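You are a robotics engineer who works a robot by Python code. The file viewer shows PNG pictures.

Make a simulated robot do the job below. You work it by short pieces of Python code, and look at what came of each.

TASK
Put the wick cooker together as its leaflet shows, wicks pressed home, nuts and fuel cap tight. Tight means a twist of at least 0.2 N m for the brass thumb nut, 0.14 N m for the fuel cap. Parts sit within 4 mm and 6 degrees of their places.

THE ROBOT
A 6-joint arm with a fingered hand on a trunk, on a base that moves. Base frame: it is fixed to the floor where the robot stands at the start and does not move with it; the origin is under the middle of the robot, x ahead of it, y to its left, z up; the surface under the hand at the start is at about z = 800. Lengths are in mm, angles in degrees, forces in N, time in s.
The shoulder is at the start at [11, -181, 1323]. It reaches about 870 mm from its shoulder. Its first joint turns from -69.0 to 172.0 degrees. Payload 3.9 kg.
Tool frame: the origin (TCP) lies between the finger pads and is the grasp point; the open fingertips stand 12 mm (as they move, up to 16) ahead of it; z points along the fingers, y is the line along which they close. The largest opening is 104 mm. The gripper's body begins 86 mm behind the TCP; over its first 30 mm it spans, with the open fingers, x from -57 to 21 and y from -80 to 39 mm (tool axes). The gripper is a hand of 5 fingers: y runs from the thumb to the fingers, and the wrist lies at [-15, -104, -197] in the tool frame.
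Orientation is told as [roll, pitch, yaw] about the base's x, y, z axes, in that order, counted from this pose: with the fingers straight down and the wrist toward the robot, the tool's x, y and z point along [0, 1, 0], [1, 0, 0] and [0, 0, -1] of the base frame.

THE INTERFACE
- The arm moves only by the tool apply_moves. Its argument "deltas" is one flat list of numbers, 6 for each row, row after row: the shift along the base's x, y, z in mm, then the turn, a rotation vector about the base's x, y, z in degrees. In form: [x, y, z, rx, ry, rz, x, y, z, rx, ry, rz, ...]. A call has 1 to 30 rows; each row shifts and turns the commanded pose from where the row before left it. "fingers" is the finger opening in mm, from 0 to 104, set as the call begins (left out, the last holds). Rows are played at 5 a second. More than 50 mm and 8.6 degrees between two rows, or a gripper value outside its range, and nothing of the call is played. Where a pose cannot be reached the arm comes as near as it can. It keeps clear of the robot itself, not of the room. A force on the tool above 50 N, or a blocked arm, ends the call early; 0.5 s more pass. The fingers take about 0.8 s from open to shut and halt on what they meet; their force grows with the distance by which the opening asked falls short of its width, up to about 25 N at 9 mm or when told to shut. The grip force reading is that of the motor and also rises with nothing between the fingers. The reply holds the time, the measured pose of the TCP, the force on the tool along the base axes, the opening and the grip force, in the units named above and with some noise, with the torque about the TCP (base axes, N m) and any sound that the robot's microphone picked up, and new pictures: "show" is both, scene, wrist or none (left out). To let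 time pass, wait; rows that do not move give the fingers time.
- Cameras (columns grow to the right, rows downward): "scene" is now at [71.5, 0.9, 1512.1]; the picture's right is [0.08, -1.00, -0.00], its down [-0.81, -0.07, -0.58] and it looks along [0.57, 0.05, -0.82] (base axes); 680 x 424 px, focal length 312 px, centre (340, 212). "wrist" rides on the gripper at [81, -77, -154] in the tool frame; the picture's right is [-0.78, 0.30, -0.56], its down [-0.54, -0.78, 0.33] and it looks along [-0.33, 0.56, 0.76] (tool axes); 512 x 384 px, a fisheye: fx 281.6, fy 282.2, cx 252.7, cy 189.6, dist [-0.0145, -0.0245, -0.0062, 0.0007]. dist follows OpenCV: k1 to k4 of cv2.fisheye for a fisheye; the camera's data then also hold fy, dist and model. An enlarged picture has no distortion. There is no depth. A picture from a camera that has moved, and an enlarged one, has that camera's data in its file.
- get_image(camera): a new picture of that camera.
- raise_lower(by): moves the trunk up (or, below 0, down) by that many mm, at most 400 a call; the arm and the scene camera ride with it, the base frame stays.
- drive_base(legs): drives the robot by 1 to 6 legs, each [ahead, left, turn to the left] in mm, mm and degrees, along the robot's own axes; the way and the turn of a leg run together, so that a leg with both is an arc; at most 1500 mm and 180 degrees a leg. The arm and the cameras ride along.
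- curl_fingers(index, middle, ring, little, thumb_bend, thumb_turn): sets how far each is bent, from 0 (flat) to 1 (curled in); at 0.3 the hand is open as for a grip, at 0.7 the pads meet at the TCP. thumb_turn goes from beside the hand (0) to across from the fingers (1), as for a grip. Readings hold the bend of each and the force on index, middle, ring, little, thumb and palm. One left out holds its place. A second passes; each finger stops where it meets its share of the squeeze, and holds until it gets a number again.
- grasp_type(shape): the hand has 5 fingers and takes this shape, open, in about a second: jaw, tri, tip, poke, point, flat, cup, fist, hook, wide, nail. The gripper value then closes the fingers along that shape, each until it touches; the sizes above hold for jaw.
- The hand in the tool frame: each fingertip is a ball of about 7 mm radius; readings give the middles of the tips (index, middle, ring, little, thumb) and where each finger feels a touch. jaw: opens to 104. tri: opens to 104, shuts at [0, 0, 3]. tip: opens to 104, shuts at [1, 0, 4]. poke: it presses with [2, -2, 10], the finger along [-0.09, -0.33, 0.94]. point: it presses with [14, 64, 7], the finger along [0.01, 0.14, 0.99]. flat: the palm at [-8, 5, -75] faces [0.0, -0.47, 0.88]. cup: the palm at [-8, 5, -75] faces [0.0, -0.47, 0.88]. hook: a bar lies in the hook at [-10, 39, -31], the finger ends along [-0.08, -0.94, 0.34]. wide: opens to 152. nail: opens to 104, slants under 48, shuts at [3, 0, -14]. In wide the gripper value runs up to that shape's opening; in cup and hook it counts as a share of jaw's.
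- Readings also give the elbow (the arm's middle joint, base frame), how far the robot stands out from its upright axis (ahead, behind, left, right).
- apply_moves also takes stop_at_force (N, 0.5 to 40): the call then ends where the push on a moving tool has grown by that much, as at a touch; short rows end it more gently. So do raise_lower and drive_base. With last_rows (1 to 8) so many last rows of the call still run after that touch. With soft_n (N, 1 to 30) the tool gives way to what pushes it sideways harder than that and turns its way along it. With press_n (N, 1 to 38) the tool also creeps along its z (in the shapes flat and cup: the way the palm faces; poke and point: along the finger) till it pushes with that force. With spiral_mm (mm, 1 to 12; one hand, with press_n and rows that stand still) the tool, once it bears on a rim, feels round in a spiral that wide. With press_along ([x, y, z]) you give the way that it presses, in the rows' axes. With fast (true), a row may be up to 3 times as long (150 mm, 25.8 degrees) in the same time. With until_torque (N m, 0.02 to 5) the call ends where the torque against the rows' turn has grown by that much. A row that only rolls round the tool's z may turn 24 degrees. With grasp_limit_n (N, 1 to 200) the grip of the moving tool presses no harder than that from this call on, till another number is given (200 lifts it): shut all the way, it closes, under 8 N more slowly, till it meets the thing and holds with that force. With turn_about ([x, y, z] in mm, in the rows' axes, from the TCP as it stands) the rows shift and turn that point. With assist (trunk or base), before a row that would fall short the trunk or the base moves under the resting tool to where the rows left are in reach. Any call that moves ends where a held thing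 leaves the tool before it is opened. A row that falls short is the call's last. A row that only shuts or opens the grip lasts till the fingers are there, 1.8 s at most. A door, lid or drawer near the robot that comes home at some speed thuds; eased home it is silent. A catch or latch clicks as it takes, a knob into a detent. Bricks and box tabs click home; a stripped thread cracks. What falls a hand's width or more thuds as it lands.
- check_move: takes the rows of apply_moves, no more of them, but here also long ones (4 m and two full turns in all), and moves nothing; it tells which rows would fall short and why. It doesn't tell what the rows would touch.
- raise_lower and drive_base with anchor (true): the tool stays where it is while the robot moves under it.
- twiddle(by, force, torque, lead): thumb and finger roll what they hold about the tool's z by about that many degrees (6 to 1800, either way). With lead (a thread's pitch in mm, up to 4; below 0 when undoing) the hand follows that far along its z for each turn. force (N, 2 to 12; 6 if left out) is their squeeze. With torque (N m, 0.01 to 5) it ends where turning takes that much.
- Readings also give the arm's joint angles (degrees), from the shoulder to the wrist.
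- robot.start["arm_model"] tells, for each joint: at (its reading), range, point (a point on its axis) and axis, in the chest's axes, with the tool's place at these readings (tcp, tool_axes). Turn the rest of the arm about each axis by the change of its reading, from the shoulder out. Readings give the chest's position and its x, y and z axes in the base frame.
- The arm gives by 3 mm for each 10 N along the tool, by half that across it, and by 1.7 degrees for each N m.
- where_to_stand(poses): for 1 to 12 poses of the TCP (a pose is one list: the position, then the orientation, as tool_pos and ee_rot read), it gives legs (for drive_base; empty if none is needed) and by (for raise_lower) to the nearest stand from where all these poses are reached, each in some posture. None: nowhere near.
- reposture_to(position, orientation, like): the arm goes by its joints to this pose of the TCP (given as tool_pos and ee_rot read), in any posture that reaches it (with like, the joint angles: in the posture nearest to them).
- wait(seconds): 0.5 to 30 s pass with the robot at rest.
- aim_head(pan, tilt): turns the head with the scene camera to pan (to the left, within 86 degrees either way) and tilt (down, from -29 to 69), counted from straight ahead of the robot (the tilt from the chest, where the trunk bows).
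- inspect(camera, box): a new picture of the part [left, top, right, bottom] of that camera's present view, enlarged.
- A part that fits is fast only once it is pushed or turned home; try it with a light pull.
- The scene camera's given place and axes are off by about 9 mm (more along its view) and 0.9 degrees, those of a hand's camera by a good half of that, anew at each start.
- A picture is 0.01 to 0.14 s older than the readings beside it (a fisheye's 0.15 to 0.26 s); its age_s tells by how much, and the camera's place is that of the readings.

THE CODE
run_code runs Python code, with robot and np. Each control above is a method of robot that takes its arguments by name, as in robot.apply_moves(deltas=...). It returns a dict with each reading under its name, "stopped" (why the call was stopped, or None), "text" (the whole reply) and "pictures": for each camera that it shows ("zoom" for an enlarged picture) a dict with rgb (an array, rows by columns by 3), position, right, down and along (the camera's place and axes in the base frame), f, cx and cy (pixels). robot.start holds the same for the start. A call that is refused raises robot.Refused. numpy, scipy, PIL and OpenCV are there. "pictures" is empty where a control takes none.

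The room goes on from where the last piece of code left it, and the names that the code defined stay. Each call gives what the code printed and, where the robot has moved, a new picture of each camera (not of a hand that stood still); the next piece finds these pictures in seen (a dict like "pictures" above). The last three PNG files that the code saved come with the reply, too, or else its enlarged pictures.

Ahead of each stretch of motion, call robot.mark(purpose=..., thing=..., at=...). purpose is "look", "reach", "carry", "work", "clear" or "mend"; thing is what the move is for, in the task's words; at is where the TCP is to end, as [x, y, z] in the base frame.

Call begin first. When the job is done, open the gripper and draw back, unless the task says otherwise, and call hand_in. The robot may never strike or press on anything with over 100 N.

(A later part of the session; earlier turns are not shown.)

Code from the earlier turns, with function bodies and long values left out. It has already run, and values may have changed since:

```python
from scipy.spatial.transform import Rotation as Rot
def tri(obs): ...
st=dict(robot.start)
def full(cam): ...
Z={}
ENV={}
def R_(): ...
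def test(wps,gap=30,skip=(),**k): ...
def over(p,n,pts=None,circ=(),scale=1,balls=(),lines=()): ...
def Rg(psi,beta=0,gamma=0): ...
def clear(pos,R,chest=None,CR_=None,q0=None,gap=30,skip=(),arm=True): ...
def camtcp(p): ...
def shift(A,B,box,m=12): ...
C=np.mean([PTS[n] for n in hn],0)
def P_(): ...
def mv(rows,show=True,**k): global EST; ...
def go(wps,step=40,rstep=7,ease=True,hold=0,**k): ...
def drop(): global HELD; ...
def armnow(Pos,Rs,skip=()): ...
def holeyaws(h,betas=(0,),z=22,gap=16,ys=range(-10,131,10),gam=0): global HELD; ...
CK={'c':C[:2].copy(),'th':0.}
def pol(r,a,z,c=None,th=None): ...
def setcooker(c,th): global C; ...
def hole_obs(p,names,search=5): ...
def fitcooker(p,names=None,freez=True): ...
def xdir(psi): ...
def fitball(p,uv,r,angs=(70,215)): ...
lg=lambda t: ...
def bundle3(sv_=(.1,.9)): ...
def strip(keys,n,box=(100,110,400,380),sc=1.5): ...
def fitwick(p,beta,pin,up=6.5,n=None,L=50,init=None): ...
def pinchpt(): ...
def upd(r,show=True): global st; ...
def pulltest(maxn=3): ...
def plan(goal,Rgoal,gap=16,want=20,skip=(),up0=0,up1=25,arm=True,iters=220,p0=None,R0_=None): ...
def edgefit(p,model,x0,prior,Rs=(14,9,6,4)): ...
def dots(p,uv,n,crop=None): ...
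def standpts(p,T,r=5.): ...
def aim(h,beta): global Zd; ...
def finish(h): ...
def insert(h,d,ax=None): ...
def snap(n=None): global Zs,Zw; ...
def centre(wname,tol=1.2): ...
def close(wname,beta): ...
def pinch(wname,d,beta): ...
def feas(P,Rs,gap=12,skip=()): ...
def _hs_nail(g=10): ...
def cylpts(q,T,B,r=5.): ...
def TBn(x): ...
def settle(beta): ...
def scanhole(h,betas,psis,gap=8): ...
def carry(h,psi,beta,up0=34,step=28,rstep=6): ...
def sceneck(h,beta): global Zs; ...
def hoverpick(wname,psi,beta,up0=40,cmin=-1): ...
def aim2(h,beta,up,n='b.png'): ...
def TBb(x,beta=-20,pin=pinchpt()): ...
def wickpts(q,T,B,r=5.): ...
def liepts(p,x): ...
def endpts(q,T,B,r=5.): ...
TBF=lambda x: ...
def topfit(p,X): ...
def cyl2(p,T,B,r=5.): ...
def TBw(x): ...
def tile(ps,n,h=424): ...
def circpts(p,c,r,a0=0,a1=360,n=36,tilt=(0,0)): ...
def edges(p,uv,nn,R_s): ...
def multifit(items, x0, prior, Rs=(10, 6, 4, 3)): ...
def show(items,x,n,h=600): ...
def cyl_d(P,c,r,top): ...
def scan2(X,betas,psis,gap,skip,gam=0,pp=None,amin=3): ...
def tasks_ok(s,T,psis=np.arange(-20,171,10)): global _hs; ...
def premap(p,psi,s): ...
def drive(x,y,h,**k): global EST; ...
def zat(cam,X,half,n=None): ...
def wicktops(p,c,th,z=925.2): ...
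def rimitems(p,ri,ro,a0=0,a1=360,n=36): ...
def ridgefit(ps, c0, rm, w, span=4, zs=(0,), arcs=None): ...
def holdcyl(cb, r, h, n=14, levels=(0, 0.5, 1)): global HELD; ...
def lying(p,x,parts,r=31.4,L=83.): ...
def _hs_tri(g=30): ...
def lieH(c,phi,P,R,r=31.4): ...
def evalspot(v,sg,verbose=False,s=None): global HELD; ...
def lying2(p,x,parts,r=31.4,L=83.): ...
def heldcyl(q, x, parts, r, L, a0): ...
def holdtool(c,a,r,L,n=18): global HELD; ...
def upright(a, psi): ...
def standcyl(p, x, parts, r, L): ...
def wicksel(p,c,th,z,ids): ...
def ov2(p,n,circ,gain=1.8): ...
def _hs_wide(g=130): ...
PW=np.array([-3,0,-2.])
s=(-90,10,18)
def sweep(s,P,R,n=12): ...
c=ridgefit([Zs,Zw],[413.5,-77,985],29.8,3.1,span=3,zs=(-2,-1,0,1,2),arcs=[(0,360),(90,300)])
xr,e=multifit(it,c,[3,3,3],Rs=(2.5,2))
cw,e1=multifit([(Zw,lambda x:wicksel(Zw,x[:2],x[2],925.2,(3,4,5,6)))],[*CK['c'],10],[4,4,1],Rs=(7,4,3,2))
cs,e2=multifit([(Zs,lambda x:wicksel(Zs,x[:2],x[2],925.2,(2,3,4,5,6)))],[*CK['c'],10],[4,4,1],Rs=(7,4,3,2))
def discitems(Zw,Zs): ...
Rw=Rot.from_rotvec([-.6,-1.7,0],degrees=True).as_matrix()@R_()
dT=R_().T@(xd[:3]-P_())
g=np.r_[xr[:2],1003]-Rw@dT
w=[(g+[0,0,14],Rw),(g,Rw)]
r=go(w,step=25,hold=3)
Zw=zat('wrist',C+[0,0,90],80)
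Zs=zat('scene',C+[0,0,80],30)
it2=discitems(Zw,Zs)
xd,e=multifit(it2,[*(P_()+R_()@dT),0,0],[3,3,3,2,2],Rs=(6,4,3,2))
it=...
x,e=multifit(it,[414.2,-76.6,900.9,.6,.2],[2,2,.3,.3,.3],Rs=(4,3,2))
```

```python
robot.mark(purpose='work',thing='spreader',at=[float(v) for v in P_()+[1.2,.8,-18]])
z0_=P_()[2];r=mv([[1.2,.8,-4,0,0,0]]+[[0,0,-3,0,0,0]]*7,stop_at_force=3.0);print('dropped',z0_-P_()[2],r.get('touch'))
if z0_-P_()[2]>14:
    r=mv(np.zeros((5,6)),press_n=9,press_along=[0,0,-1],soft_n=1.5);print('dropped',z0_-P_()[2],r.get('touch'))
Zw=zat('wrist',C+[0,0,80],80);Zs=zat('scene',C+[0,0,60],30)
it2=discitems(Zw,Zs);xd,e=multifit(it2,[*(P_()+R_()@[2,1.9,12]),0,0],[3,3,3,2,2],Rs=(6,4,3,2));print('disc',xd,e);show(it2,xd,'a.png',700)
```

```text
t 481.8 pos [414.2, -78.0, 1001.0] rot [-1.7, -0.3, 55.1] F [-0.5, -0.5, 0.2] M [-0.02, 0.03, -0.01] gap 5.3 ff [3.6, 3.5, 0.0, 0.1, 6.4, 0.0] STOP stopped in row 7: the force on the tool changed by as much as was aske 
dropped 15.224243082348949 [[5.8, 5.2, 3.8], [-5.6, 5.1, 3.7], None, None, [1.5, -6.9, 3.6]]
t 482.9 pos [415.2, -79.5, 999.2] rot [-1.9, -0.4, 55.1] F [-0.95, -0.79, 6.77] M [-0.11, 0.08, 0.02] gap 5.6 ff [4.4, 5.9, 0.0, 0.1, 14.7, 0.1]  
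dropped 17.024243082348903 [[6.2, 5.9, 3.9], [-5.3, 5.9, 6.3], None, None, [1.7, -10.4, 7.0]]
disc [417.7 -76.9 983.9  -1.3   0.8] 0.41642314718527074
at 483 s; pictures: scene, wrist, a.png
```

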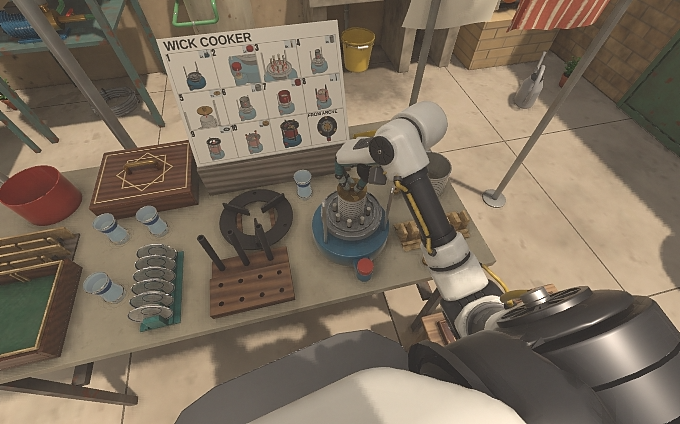

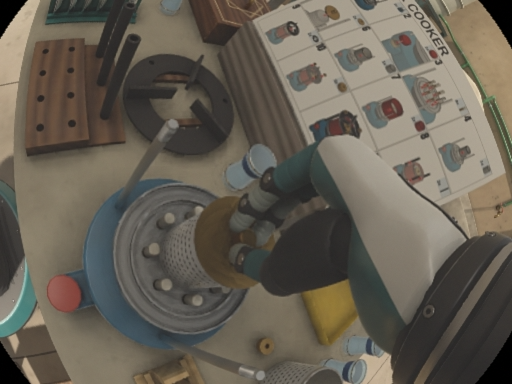

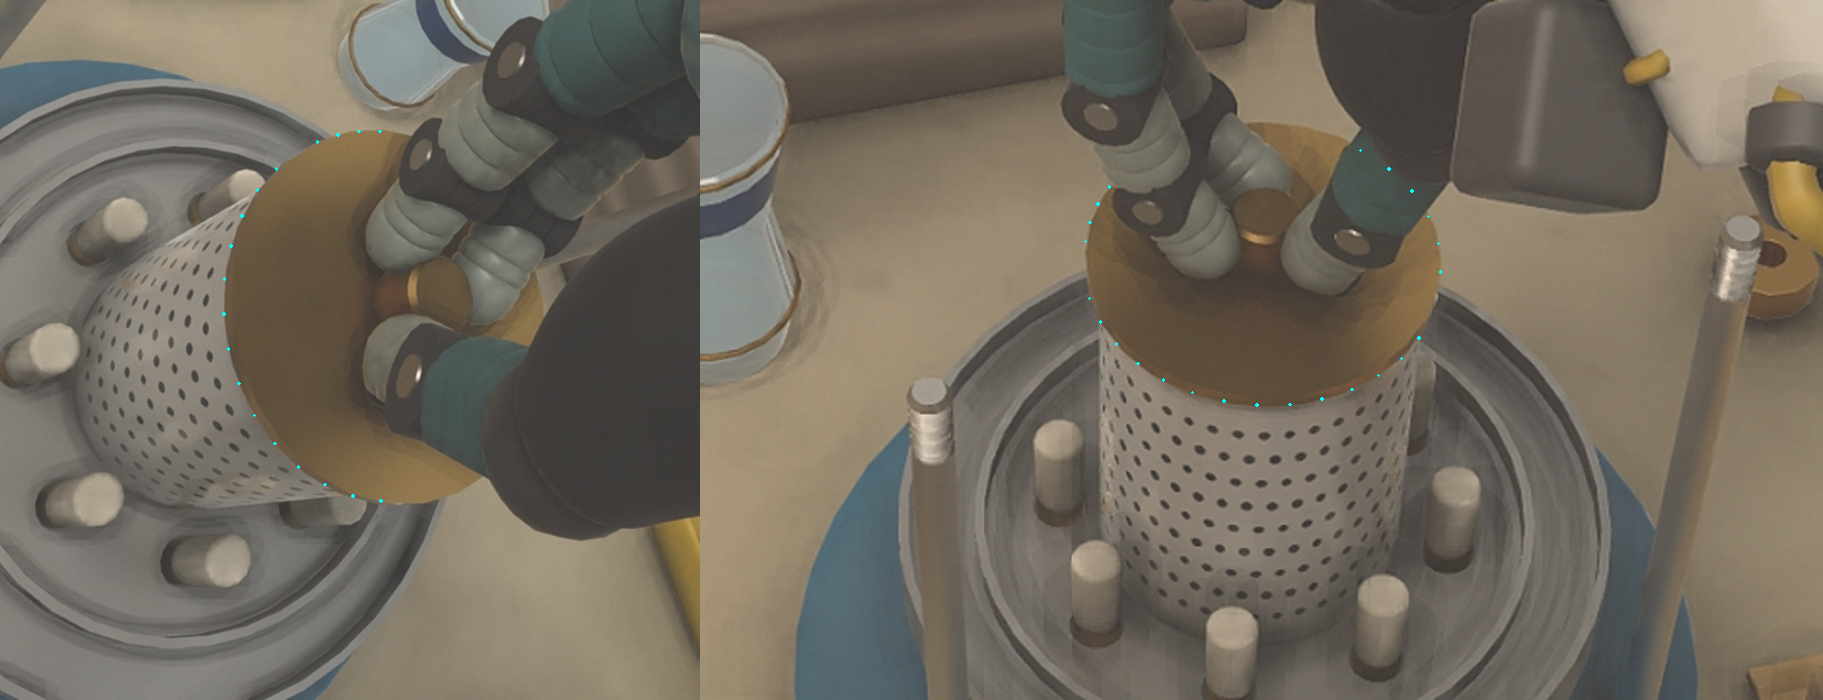

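```python
def sleevefit(Zw,Zs,x0):
    it=[(Zw,lambda x:standcyl(Zw,x,[('side',1,30,62),('side',-1,30,62),('arc',0,-55,40)],31.2,83)),(Zs,lambda x:standcyl(Zs,x,[('side',1,35,68),('side',-1,35,68),('arc',0,-45,45)],31.2,83))]
    x,e=multifit(it,x0,[2,2,2,2,2],Rs=(4,3,2));return x,e,it
x,e,it=sleevefit(Zw,Zs,[413,-77,901,1,0]);print('before',x,e);Zs0=Zs
z1=P_()[2];r=mv([[-1.3,-.2,0,0,0,0],[-1.3,-.2,0,0,0,0],[0]*6,[0]*6,[0]*6],press_n=9,press_along=[0,0,-1]);print(z1-P_()[2])
Zw=zat('wrist',C+[0,0,80],80);Zs=zat('scene',C+[0,0,60],30);x,e,it=sleevefit(Zw,Zs,[413,-77,901,0.5,0]);print('after',x,e);show(it,x,'a.png',700)
print('foot',shift(Zs0['rgb'],Zs['rgb'],(300,335,390,365)),'top',shift(Zs0['rgb'],Zs['rgb'],(290,225,390,285)),'wick',shift(Zs0['rgb'],Zs['rgb'],(200,250,235,320)))
```

```text
before [415.7 -77.3 897.5  -0.    0.5] 0.5851403797103615
t 484.1 pos [413.0, -80.0, 1000.7] rot [-2.1, -0.5, 55.0] F [2.06, -0.8, 8.63] M [-0.05, 0.05, -0.02] gap 6.1 ff [5.0, 7.4, 0.1, 0.1, 13.2, 0.0]  
-1.5
after [415.3 -76.  899.4  -2.   -0.2] 0.5124449183045812
foot (np.float64(0.29), np.float64(1.92), 0.97) top (np.float64(0.36), np.float64(2.23), 0.96) wick (np.float64(0.24), np.float64(0.78), 0.97)
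at 484 s; pictures: scene, wrist, a.png
```

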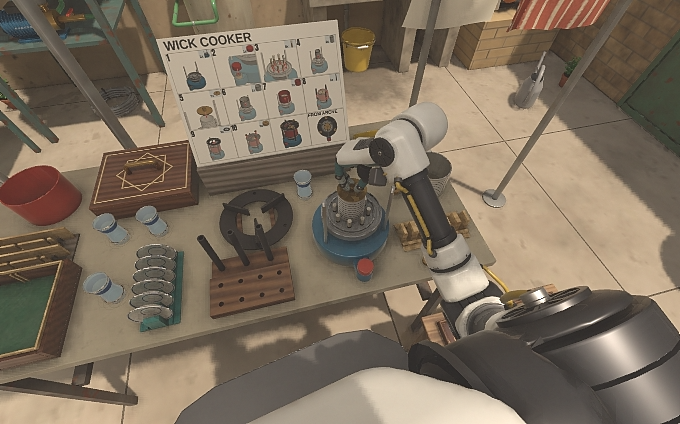

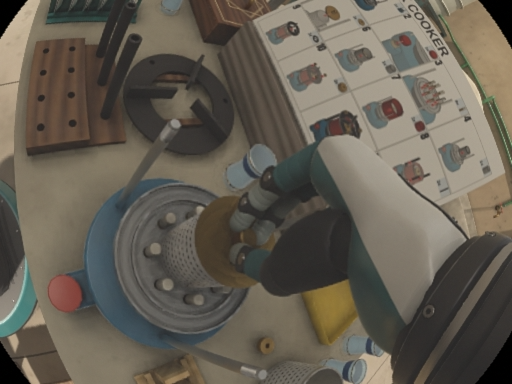

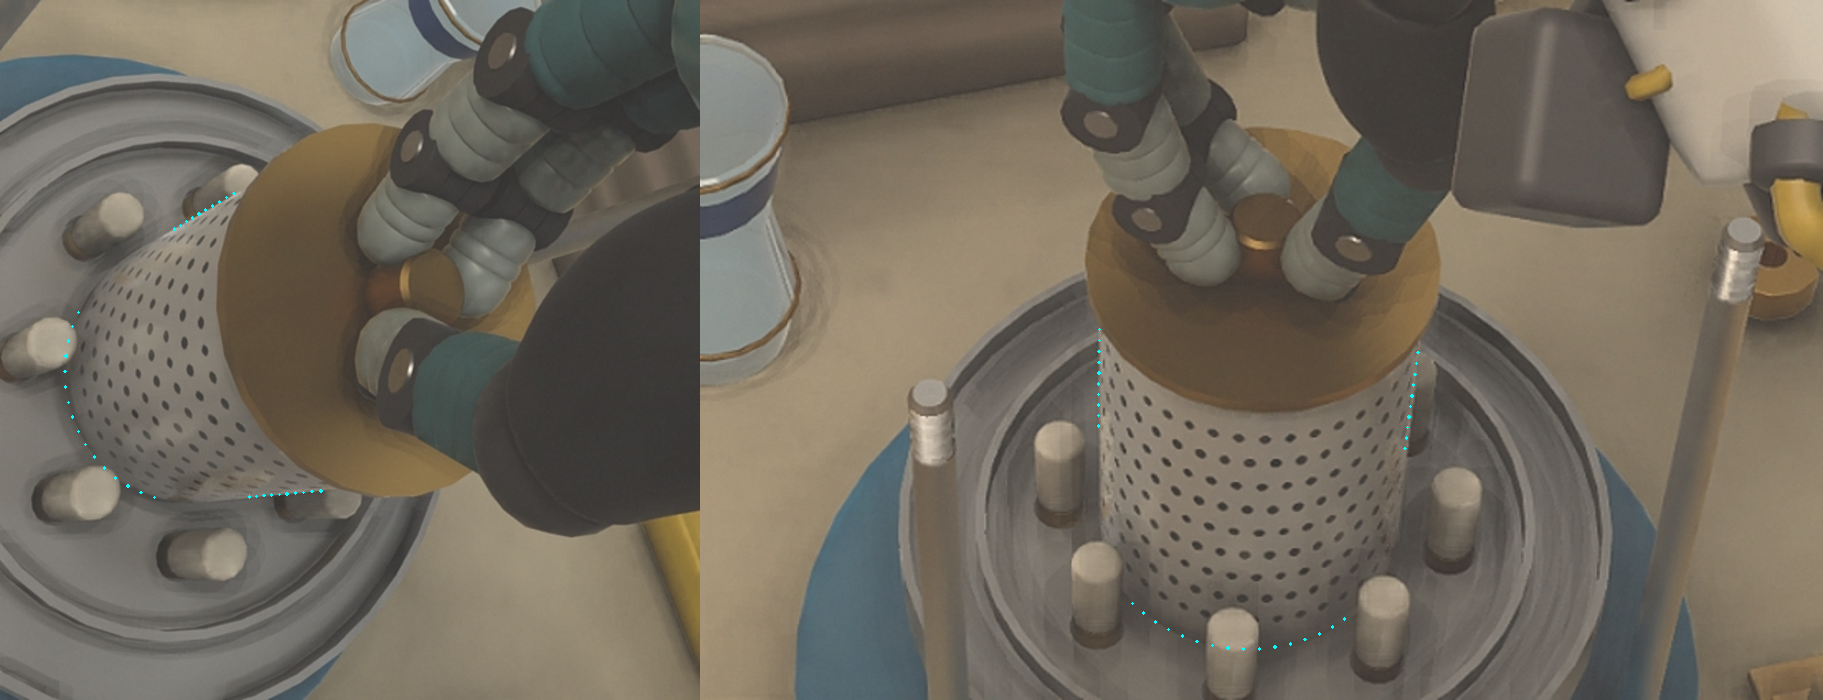

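```python
robot.mark(purpose='clear',thing='spreader',at=[float(v) for v in P_()+[0,0,50]])
mv([[1,0,2,0,0,0]]);mv([[0]*6],fingers=30);drop();ENV['inner']=(np.array([414.5,-76.5]),35,988);ENV['knob']=(np.array([414.5,-76.5]),7,1001)
Rw=Rg(68,-15);g=np.array([567,-321,945.])
robot.mark(purpose='reach',thing='outer sleeve',at=[567.,-321.,862.])
w=plan(g,Rw,gap=30,up0=40,up1=0,iters=300,want=22);ok,cl=test(w,gap=30)
if ok and cl>0:
    r=go(w);r=upd(robot.grasp_type(shape='wide'));print(r['fingertips']);_hs=_hs_wide
    r=upd(robot.wait(seconds=.5));print(r['fingertips'])
    Zw=zat('wrist',[567,-321,870],95);Zs=zat('scene',[567,-321,880],40);tile([Zs,Zw],'a.png',700)
    Zc=zat('scene',C+[0,0,60],30);over(Zc,'b.png',{},scale=2)
```

```text
t 484.5 pos [412.8, -80.0, 1000.7] rot [-1.8, -0.4, 55.1] F [-1.3, -0.5, 5.9] M [-0.04, 0.03, 0.0] gap 6.1 ff [4.7, 5.3, 0.0, 0.0, 13.1, 0.1]  
t 487.3 pos [413.3, -80.3, 1000.5] rot [-1.8, -0.2, 55.1] F [-0.1, 0.04, 1.25] M [0.04, 0.01, -0.02] gap 29.4 ff [0.0, 0.0, 0.0, 0.1, 0.1, 0.1]  
plan [([413.0, -80.0, 1041.0], [-2.0, -0.0, 55.0]), ([450.0, -137.0, 1019.0], [-3.0, -0.0, 56.0]), ([489.0, -199.0, 994.0], [-12.0, -0.0, 65.0]), ([567.0, -321.0, 945.0], [-15.0, 0.0, 68.0])]
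10 rows; every row is in reach ; clear [(13, 'knob', 'hand0'), (21, 'inner', 'hand34'), (25, 'inner', 'hand0'), (28, 'rodR', 'hand38')] q [ 29.  45.   0.  66.  69. -74. -73.]
t 490.6 pos [566.7, -321.4, 943.3] rot [-15.1, -0.2, 67.8] F [-0.4, 0.1, -0.3] M [0.01, 0.01, -0.02] gap 30.4 ff [0.0, 0.1, 0.1, 0.0, 0.0, 0.0]  
t 491.5 pos [566.6, -320.9, 943.2] rot [-15.1, -0.1, 67.8] F [-0.3, 1.1, 0.7] M [-0.03, -0.01, -0.02] gap 148.6 ff [0.1, 0.1, 0.0, 0.1, 0.0, 0.0]  
[[6.1, 80.7, -13.4], [-10.5, 80.4, -10.1], [-27.7, 74.8, -12.4], [-46.0, 68.4, -29.9], [0.5, -82.0, -12.7]]
t 492.0 pos [566.7, -320.9, 943.3] rot [-15.1, -0.2, 67.8] F [0.28, -0.09, 0.14] M [0.0, -0.04, -0.02] gap 152.2 ff [0.1, 0.0, 0.0, 0.1, 0.0, 0.0]  
[[6.0, 82.4, -14.7], [-11.2, 83.0, -13.1], [-29.0, 84.0, -17.1], [-46.2, 77.6, -38.3], [1.8, -83.1, -15.1]]
at 492 s; pictures: scene, wrist, a.png, b.png
```

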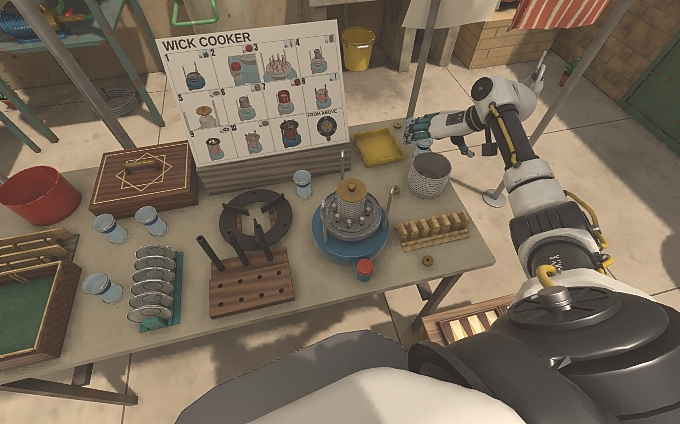

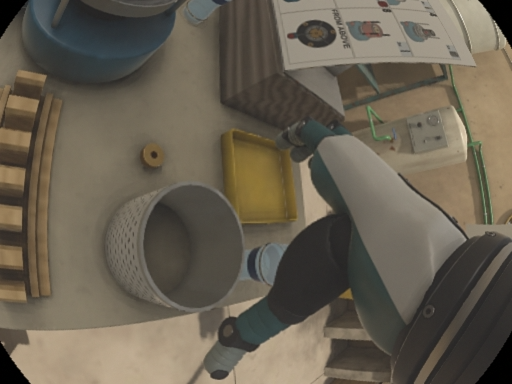

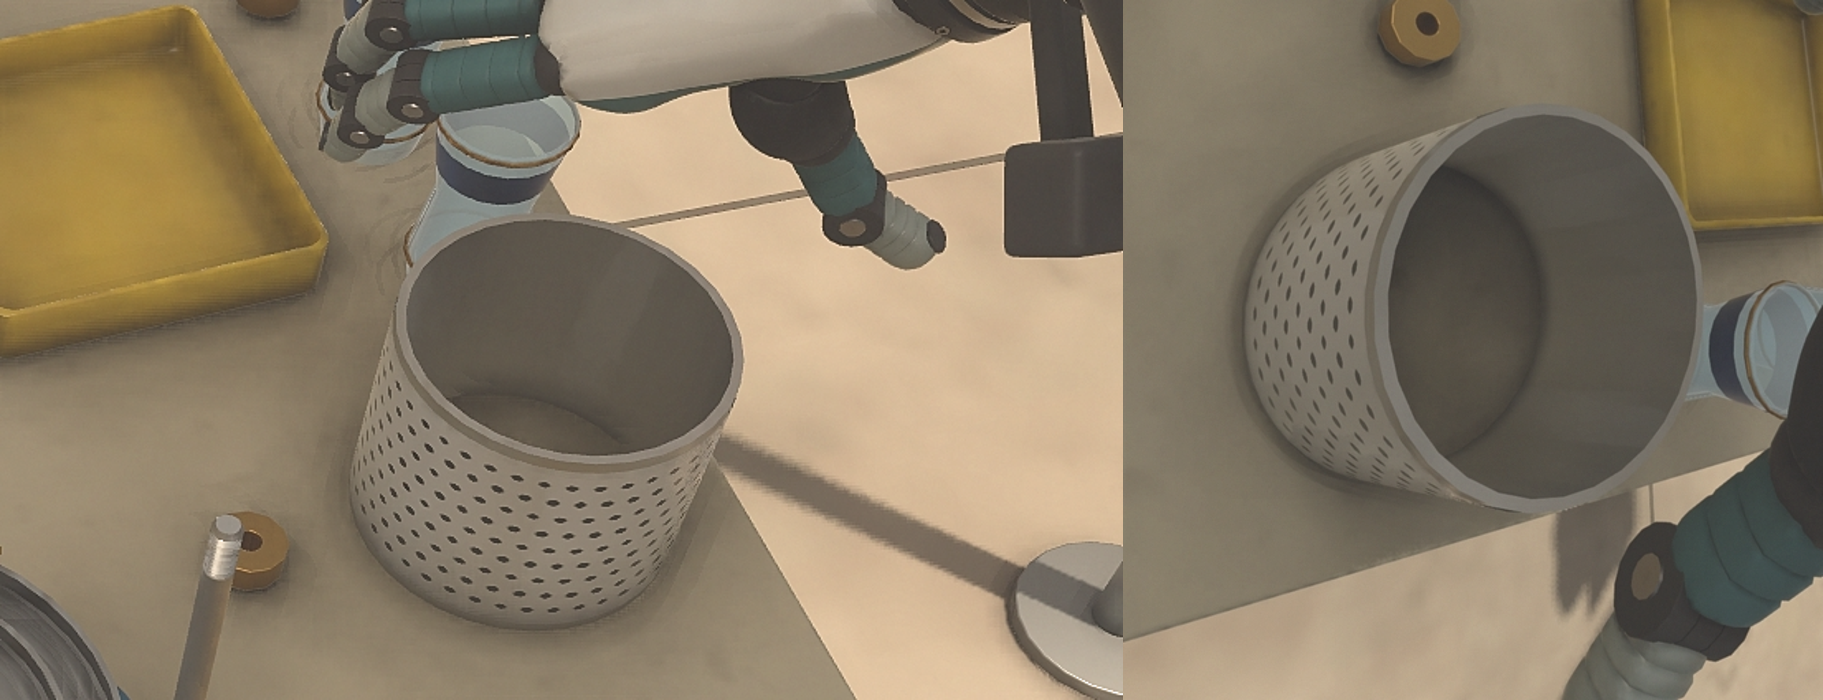

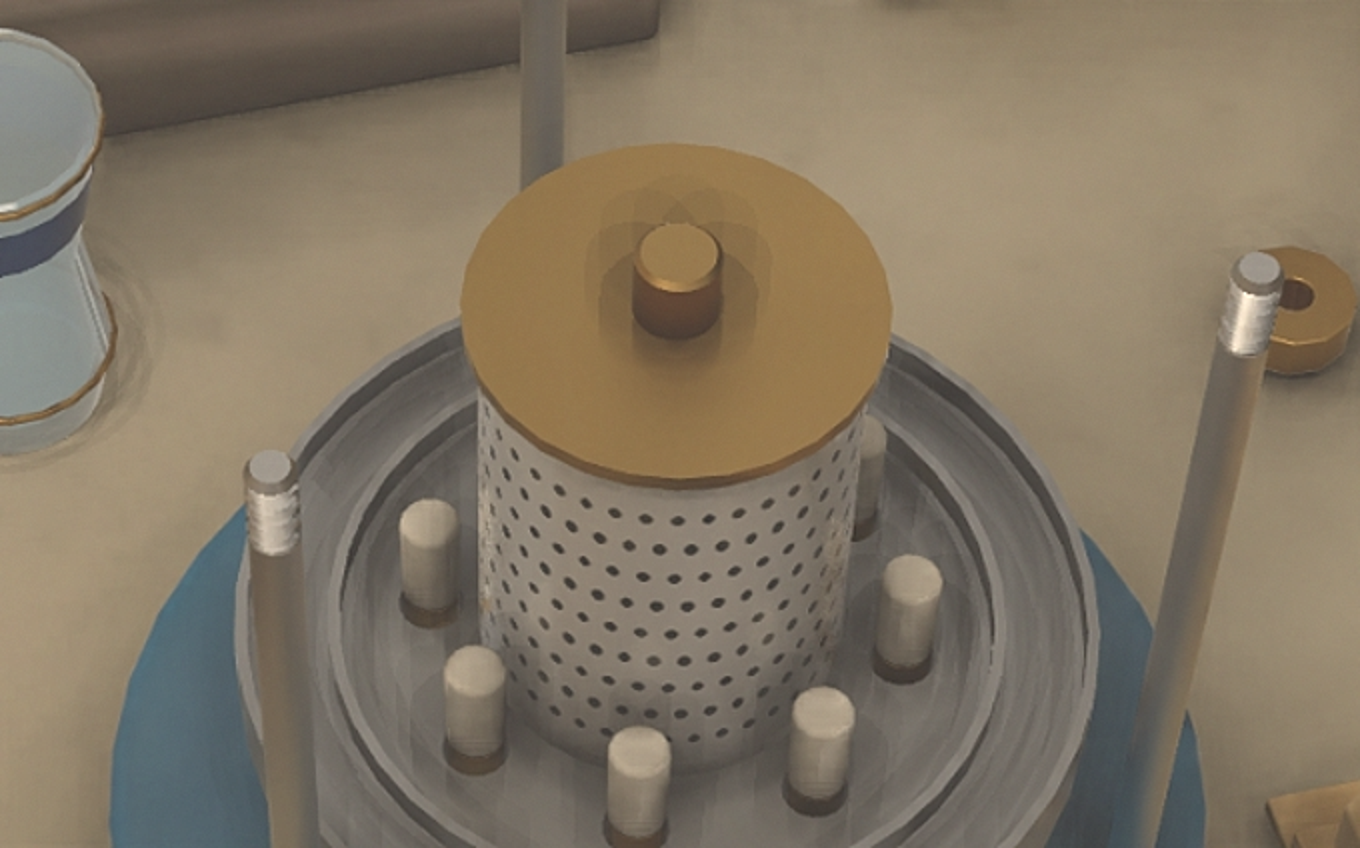

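```python
c=ridgefit([Zs,Zw],[567,-321,887],53.4,3.2,span=4,zs=(-4,-2,0,2));it=[(p,lambda x,p=p:circpts(p,x[:3],x[3])) for p in(Zs,Zw)]+[(p,lambda x,p=p:circpts(p,x[:3],x[3]-x[4])) for p in(Zs,Zw)]
xo,e=multifit(it,[*c,55,3.2],[3,3,3,2,.3],Rs=(2,1.5));print(c,xo,e);show(it,xo,'a.png',600)
Z['w6_nut2']=zat('wrist',[550,-226,806],20);Z['s6_nut1']=zat('scene',[312,-267,806],10)
tc,Rt=camtcp(Zw);g=np.r_[xo[:2],xo[2]-17]-Rt@np.array([-4,-.3,1.]);d=g-(tc+P_())/2;print(d,tc,P_())
print(clear(g,R_(),gap=130,skip=('outer',))[:2])
r=mv([[d[0]*.6,d[1]*.6,-12,0,0,0],[d[0]*.4,d[1]*.4,-20,0,0,0],[0]*6,[0]*6],fingers=130);print(r['fingertips'])
```

```text
[ 567.5 -321.5  887. ] [ 567.9 -321.8  885.8   55.3    3.4] 0.5425574142454829
[ -1.7   0.9 -75.2] [ 565.  -320.6  943.9] [ 566.8 -321.2  944.1]
([(52, 'glass4', 'hand30'), (58, 'nut2', 'hand0'), (66, 'tray', 'hand20')], array([ 30.4,  40.1,   0. ,  53.2,  67.4, -67.8, -84. ]))
t 493.2 pos [564.6, -320.1, 909.9] rot [-15.1, -0.1, 67.8] F [-0.07, -0.05, 0.0] M [-0.01, -0.01, 0.02] gap 130.4 ff [0.0, 0.0, 0.0, 0.1, 0.1, 0.0]  
[[4.9, 70.2, -4.4], [-11.4, 71.5, -3.9], [-28.1, 72.8, -8.3], [-42.9, 69.4, -27.7], [0.2, -72.6, -5.7]]
at 493 s; pictures: scene, wrist, a.png
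```

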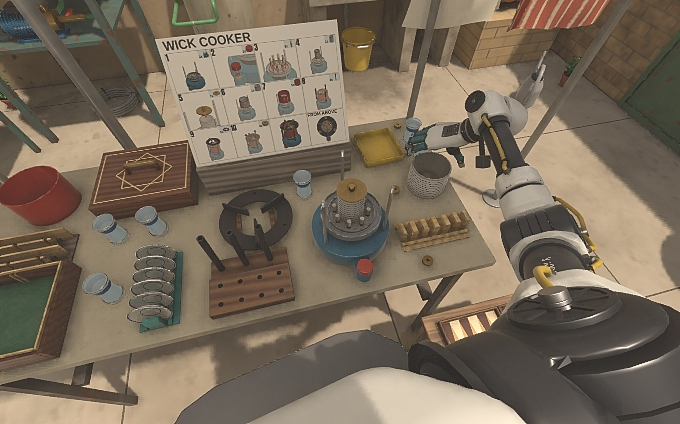

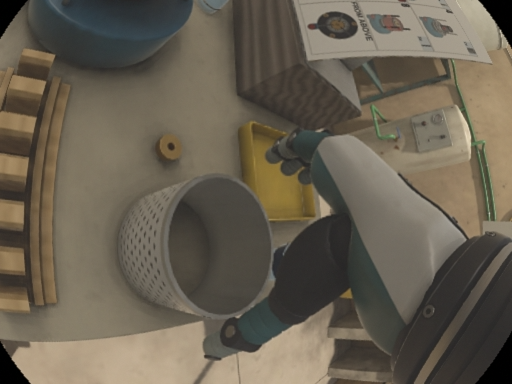

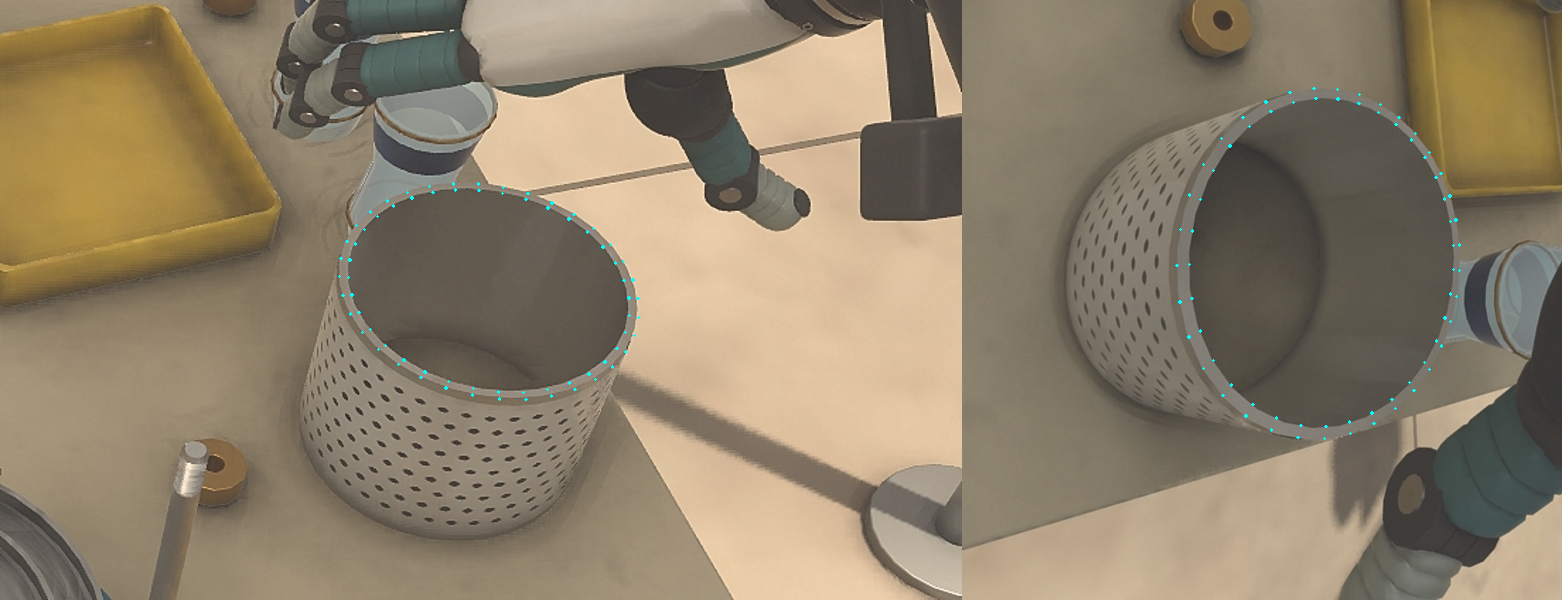

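```python
dz=g[2]-P_()[2];r=mv([[0,0,dz*.35,0,0,0],[0,0,dz*.3,0,0,0],[0,0,dz*.2,0,0,0],[0,0,dz*.15,0,0,0],[0]*6],stop_at_force=2.5);print(r.get('touch'))
r=mv(np.zeros((6,6)),fingers=0,grasp_limit_n=14);print(r['fingertips'],r.get('touch'),r['bend'])
Zw=zat('wrist',[567,-321,875],120);Zs=zat('scene',[567,-321,880],40);tile([Zs,Zw],'a.png',700)
```

```text
t 495.3 pos [565.2, -321.1, 865.2] rot [-15.0, -0.1, 67.8] F [0.6, 0.1, 0.5] M [-0.04, -0.01, 0.02] gap 129.8 ff [0.0, 0.0, 0.0, 0.1, 0.0, 0.0]  
None
t 497.8 pos [565.8, -320.5, 868.6] rot [-15.1, 0.6, 67.7] F [-0.27, -0.02, 1.74] M [-0.26, 0.08, -0.04] gap 116.3 ff [7.3, 5.4, 0.3, 0.1, 15.6, 0.0]  
[[6.1, 56.3, 3.7], [-10.7, 52.7, 4.1], [-28.5, 50.0, -0.4], [-43.2, 49.1, -15.3], [-0.1, -70.3, -4.5]] [[6.0, 43.8, -18.4], [-9.9, 48.4, 2.8], [-25.9, 44.1, 0.3], None, [-2.1, -58.5, -16.0]] [0.33, 0.35, 0.37, 0.39, 0.21, 1.0]
at 498 s; pictures: scene, wrist, a.png
```

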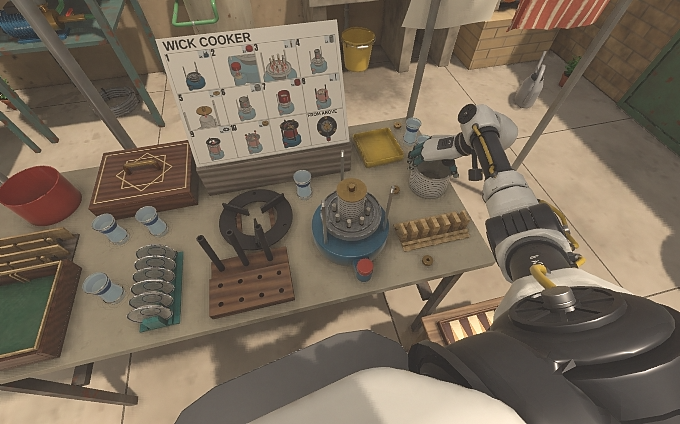

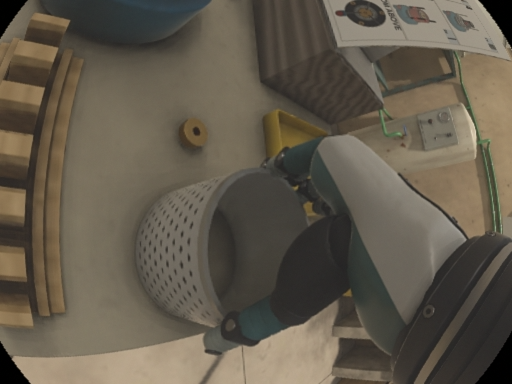

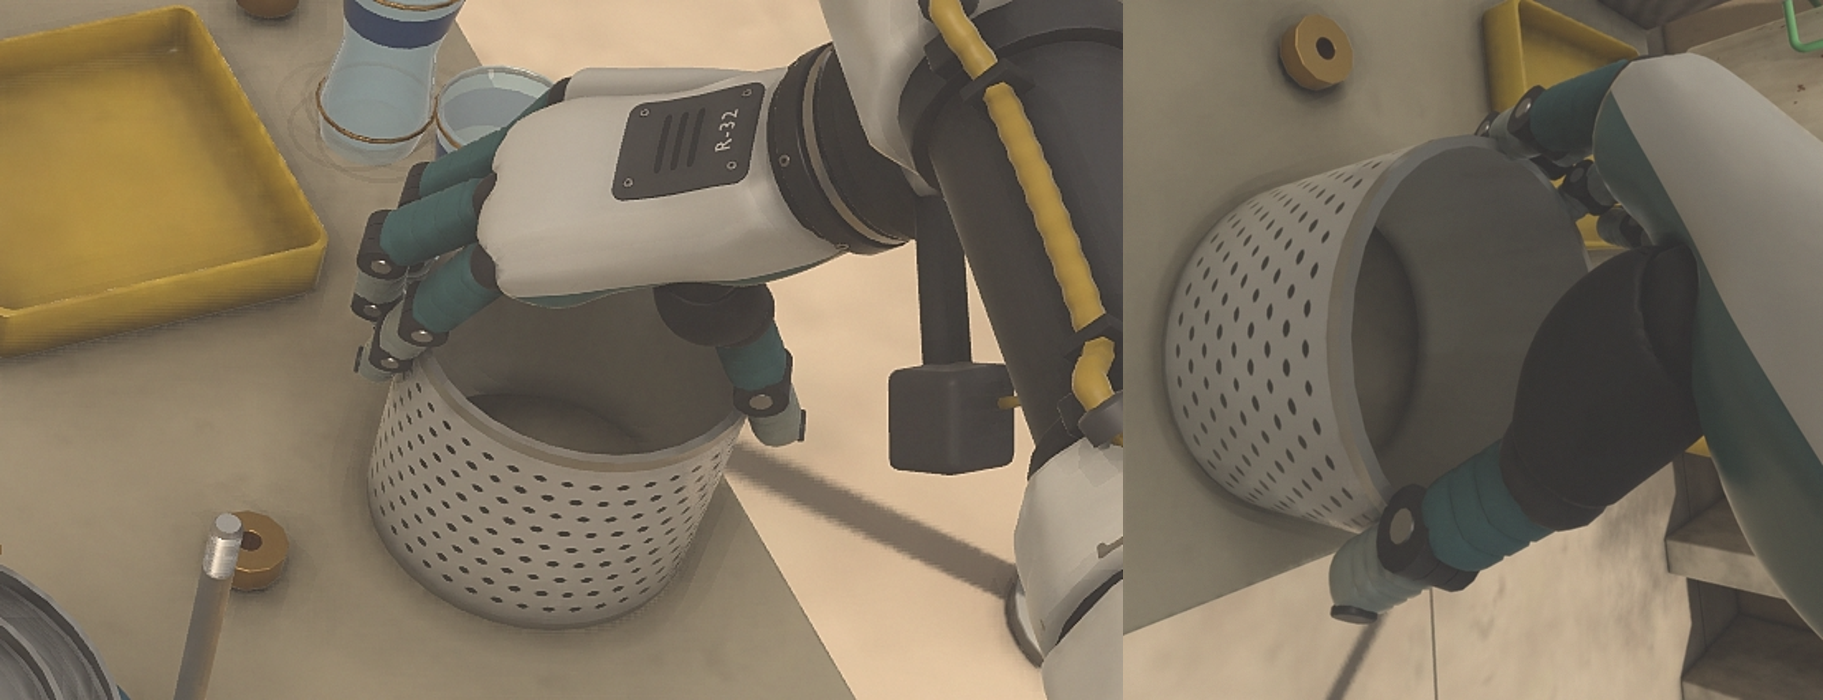

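```python
import inspect as _i
for k,v in ENV.items(): print(k,np.round(np.array(v[0]),0),v[1:],end=' | ')
print()
print(xo,PW,C,CK)
a=full('scene');b=full('wrist');tile([a,b],'a.png',600)
z=zat('scene',[566,-326,860],55,'b.png')
print(st['text'])
```

```text
rodB [498. -62.] (4, 1026) | rodL [357. -11.] (4, 1026) | rodR [ 383. -158.] (4, 1026) | burner [413. -77.] (75, 905) | tank [413. -77.] (100, 857) | outer [ 567. -321.] (55, 888) | tube0 [330. 250.] (8, np.float64(958.1654365918175)) | tube1 [341. 191.] (8, np.float64(956.7855907206143)) | tube2 [351. 132.] (8, np.float64(957.1640565984021)) | cap [ 286. -100.] (20, 864) | boss [413. -77.] (24.5, 910.5) | h7 [422. -37.] (5, 926) | h6 [391. -43.] (5, 926) | sauc0 [205. 377.] (52, 905) | sauc1 [262. 386.] (52, 905) | sauc2 [319. 394.] (52, 905) | sauc3 [375. 403.] (52, 905) | h5 [373. -69.] (5, 926) | blk0 [279. 242.] (27, 822) | blk1 [287. 196.] (27, 822) | blk2 [294. 151.] (27, 822) | blk3 [302. 106.] (27, 822) | blk4 [234. 234.] (27, 822) | blk5 [241. 188.] (27, 822) | blk6 [249. 143.] (27, 822) | blk7 [257.  98.] (27, 822) | h0 [447. -55.] (5, 926) | h4 [378. -99.] (5, 926) | h3 [ 404. -117.] (5, 926) | plate [477. 180.] (106, 848) | h1 [453. -86.] (5, 926) | h2 [ 435. -112.] (5, 926) | lbox [707. 125.] ((100, 210, 9.7), 914) | leaf [701. 122.] ((90, 210, 9.7, 0.08, 917), 1245) | glass [557.  43.] (25, 881) | glass1 [458. 434.] (25, 884) | glass2 [441. 531.] (25, 884) | glass3 [281. 492.] (25, 884) | wbox [620. 491.] ((100, 125, 9.7), 875) | toast [ 395. -295.] ((50, 105, 9.7), 855) | nut2 [ 550. -226.] (15, 812) | nut1 [ 313. -267.] (15, 812) | tray [ 735. -198.] ((80, 75, 9.7), 828) | inner [414. -76.] (35, 988) | glass4 [ 677. -329.] (25, 882) | glass5 [ 764. -325.] (25, 882) | knob [414. -76.] (7, 1001) | 
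[ 567.9 -321.8  885.8   55.3    3.4] [-3.  0. -2.] [412.7 -77.4 900. ] {'c': array([412.7, -77.4]), 'th': 10.0}
clock: 497.8
tool_pos: [565.8, -320.5, 868.6]
ee_rot: [-15.1, 0.6, 67.7]
wrist_force: [-1.7, -2.0, 4.1]
mean force: [-0.27, -0.02, 1.74]
moment: [-0.26, 0.08, -0.04]
finger_gap: 116.3
gripper_force: 14.4
shape: wide
bend: [0.33, 0.35, 0.37, 0.39, 0.21, 1.0]
finger forces: [7.3, 5.4, 0.3, 0.1, 15.6, 0.0]
fingertips: [[6.1, 56.3, 3.7], [-10.7, 52.7, 4.1], [-28.5, 50.0, -0.4], [-43.2, 49.1, -15.3], [-0.1, -70.3, -4.5]]
touch: [[6.0, 43.8, -18.4], [-9.9, 48.4, 2.8], [-25.9, 44.1, 0.3], -, [-2.1, -58.5, -16.0]]
joint angles: [29.7, 40.0, 0.0, 55.2, 66.1, -68.1, -82.1]
elbow: [189.0, -312.1, 1116.0]
joints allow a turn about the tool's z of: [190.0, -10.0]
trunk travel left (down, up): [-425.0, 32.0]
robot x, y, heading: [-87.6, 11.2, 18.0]
stands out: [586.0, 297.0, 295.0, 629.0]
chest position: [-113.1, -3.4, 1322.4]
chest axes: [[0.9495, 0.3137, -0.0038], [-0.3137, 0.9495, 0.0036], [0.0047, -0.0023, 1.0]]
head pan, tilt: [-22.1, 53.9]
at 498 s; pictures: a.png, b.png
```

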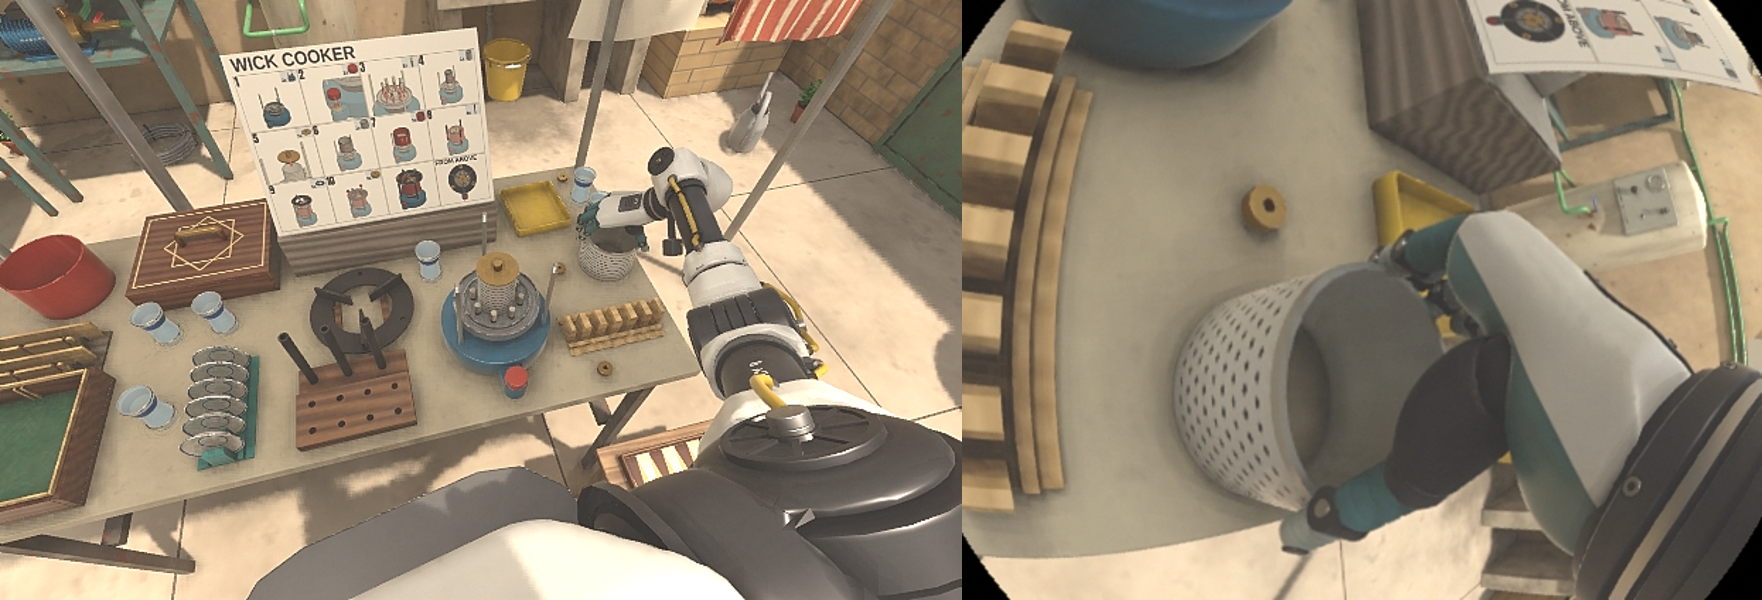

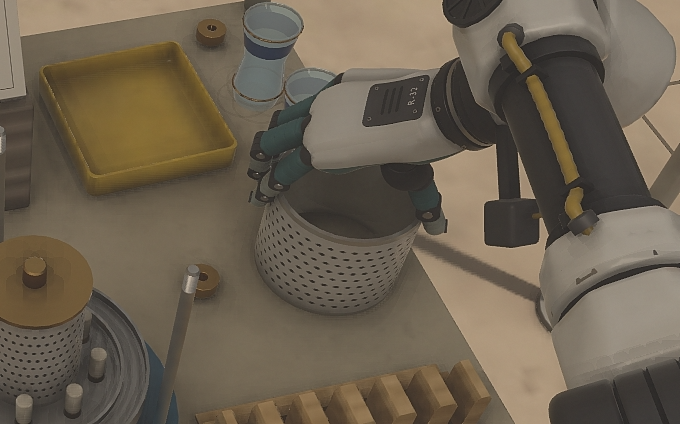

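```python
robot.mark(purpose="carry",thing="outer perforated sleeve",at=[413,-77,968])
r=mv([[0,0,5,0,0,0],[0,0,6,0,0,0],[0,0,6,0,0,0],[0]*6,[0]*6,[0]*6])
print(r['touch'],r['finger forces'],r['fingertips'],r['finger_gap'])
a=full('scene');b=full('wrist')
z=zat('scene',[566,-326,870],55)
tile([z,b],'a.png',600)
r=upd(robot.wait(seconds=0.5));print(r['touch'],r['finger forces'],r['finger_gap'])
```

```text
t 499.4 pos [564.2, -318.7, 882.8] rot [-14.9, -0.1, 67.7] F [-0.42, 0.14, -1.18] M [0.03, 0.01, 0.02] gap 112.6 ff [7.6, 6.3, 1.4, 0.1, 15.3, 0.0]  
[[5.5, 45.4, -20.4], [-10.7, 48.4, 4.0], [-26.3, 46.0, -0.5], None, [-2.0, -59.8, -16.4]] [7.6, 6.3, 1.4, 0.1, 15.3, 0.0] [[5.7, 55.2, 3.6], [-10.7, 52.7, 4.1], [-28.2, 50.2, 1.0], [-43.2, 49.1, -15.3], [0.3, -66.9, -3.9]] 112.6
t 499.9 pos [564.3, -318.8, 882.8] rot [-15.0, -0.1, 67.7] F [0.12, -0.5, -1.17] M [0.04, 0.01, -0.01] gap 116.2 ff [6.2, 5.8, 1.5, 0.1, 12.8, 0.0]  
[[5.6, 43.8, -19.1], [-9.6, 49.1, 3.5], [-26.5, 44.0, 0.1], None, [-2.0, -59.0, -15.4]] [6.2, 5.8, 1.5, 0.1, 12.8, 0.0] 116.2
at 500 s; pictures: scene, wrist, a.png
```

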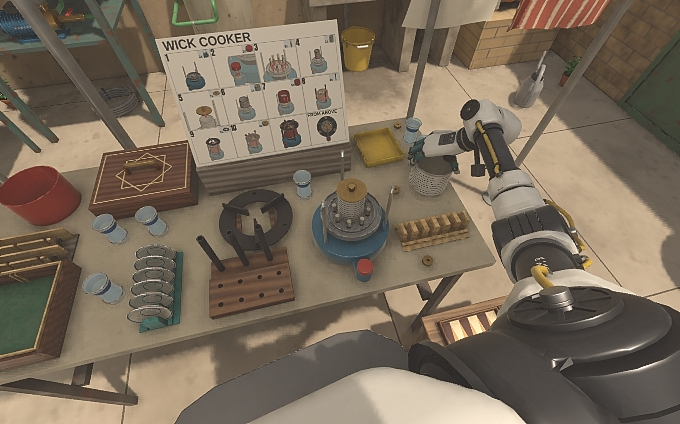

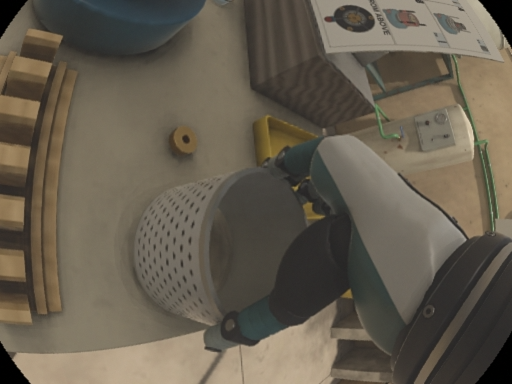

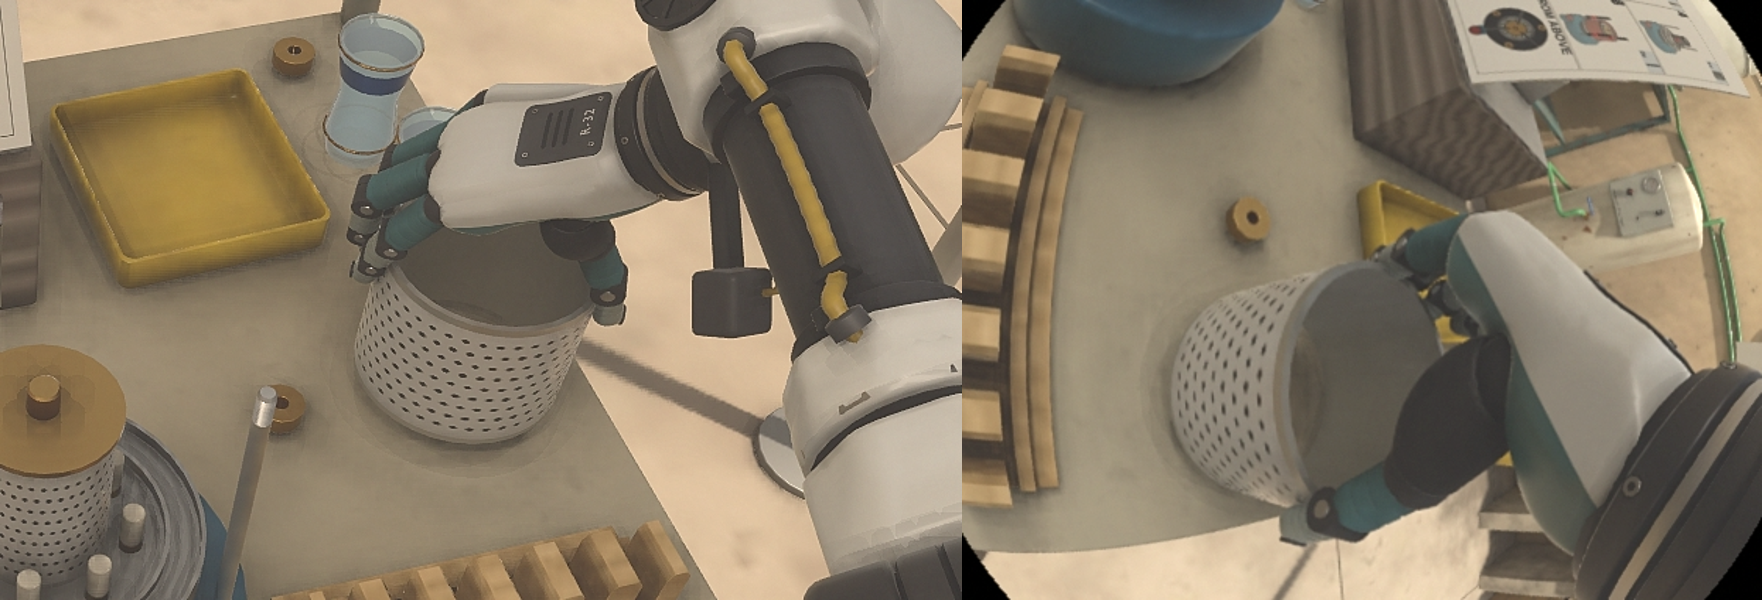

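```python
zs=zat('scene',[566,-326,860],42);w=full('wrist');zw=zat('wrist',[566,-326,860],110)
it=[(zs,lambda x:standcyl(zs,x,[('side',1,8,70),('side',-1,8,70),('arc',0,100,260)],55.3,86)),
    (zw,lambda x:standcyl(zw,x,[('side',1,8,70),('side',-1,8,60),('arc',0,100,260)],55.3,86))]
x0=[565,-324,814,0,0]
show(it,x0,'a.png',500)
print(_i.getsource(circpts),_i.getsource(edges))
```

```text
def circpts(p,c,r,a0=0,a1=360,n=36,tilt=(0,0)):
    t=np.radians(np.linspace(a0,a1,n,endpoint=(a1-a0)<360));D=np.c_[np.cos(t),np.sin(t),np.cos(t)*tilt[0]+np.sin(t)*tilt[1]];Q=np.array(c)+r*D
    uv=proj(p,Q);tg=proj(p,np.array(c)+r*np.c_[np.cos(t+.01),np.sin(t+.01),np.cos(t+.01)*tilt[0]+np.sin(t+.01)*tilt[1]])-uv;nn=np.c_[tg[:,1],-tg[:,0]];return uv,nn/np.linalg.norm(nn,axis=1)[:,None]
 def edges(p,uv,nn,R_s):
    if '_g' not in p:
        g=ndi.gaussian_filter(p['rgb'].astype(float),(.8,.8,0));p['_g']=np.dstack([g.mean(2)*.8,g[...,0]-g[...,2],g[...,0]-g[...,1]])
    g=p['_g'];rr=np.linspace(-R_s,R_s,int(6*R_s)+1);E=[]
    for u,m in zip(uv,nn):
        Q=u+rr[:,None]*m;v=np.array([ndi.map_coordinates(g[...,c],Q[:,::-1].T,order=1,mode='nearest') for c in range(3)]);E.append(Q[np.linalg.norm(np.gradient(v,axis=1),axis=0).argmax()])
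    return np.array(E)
at 500 s; pictures: a.png
```

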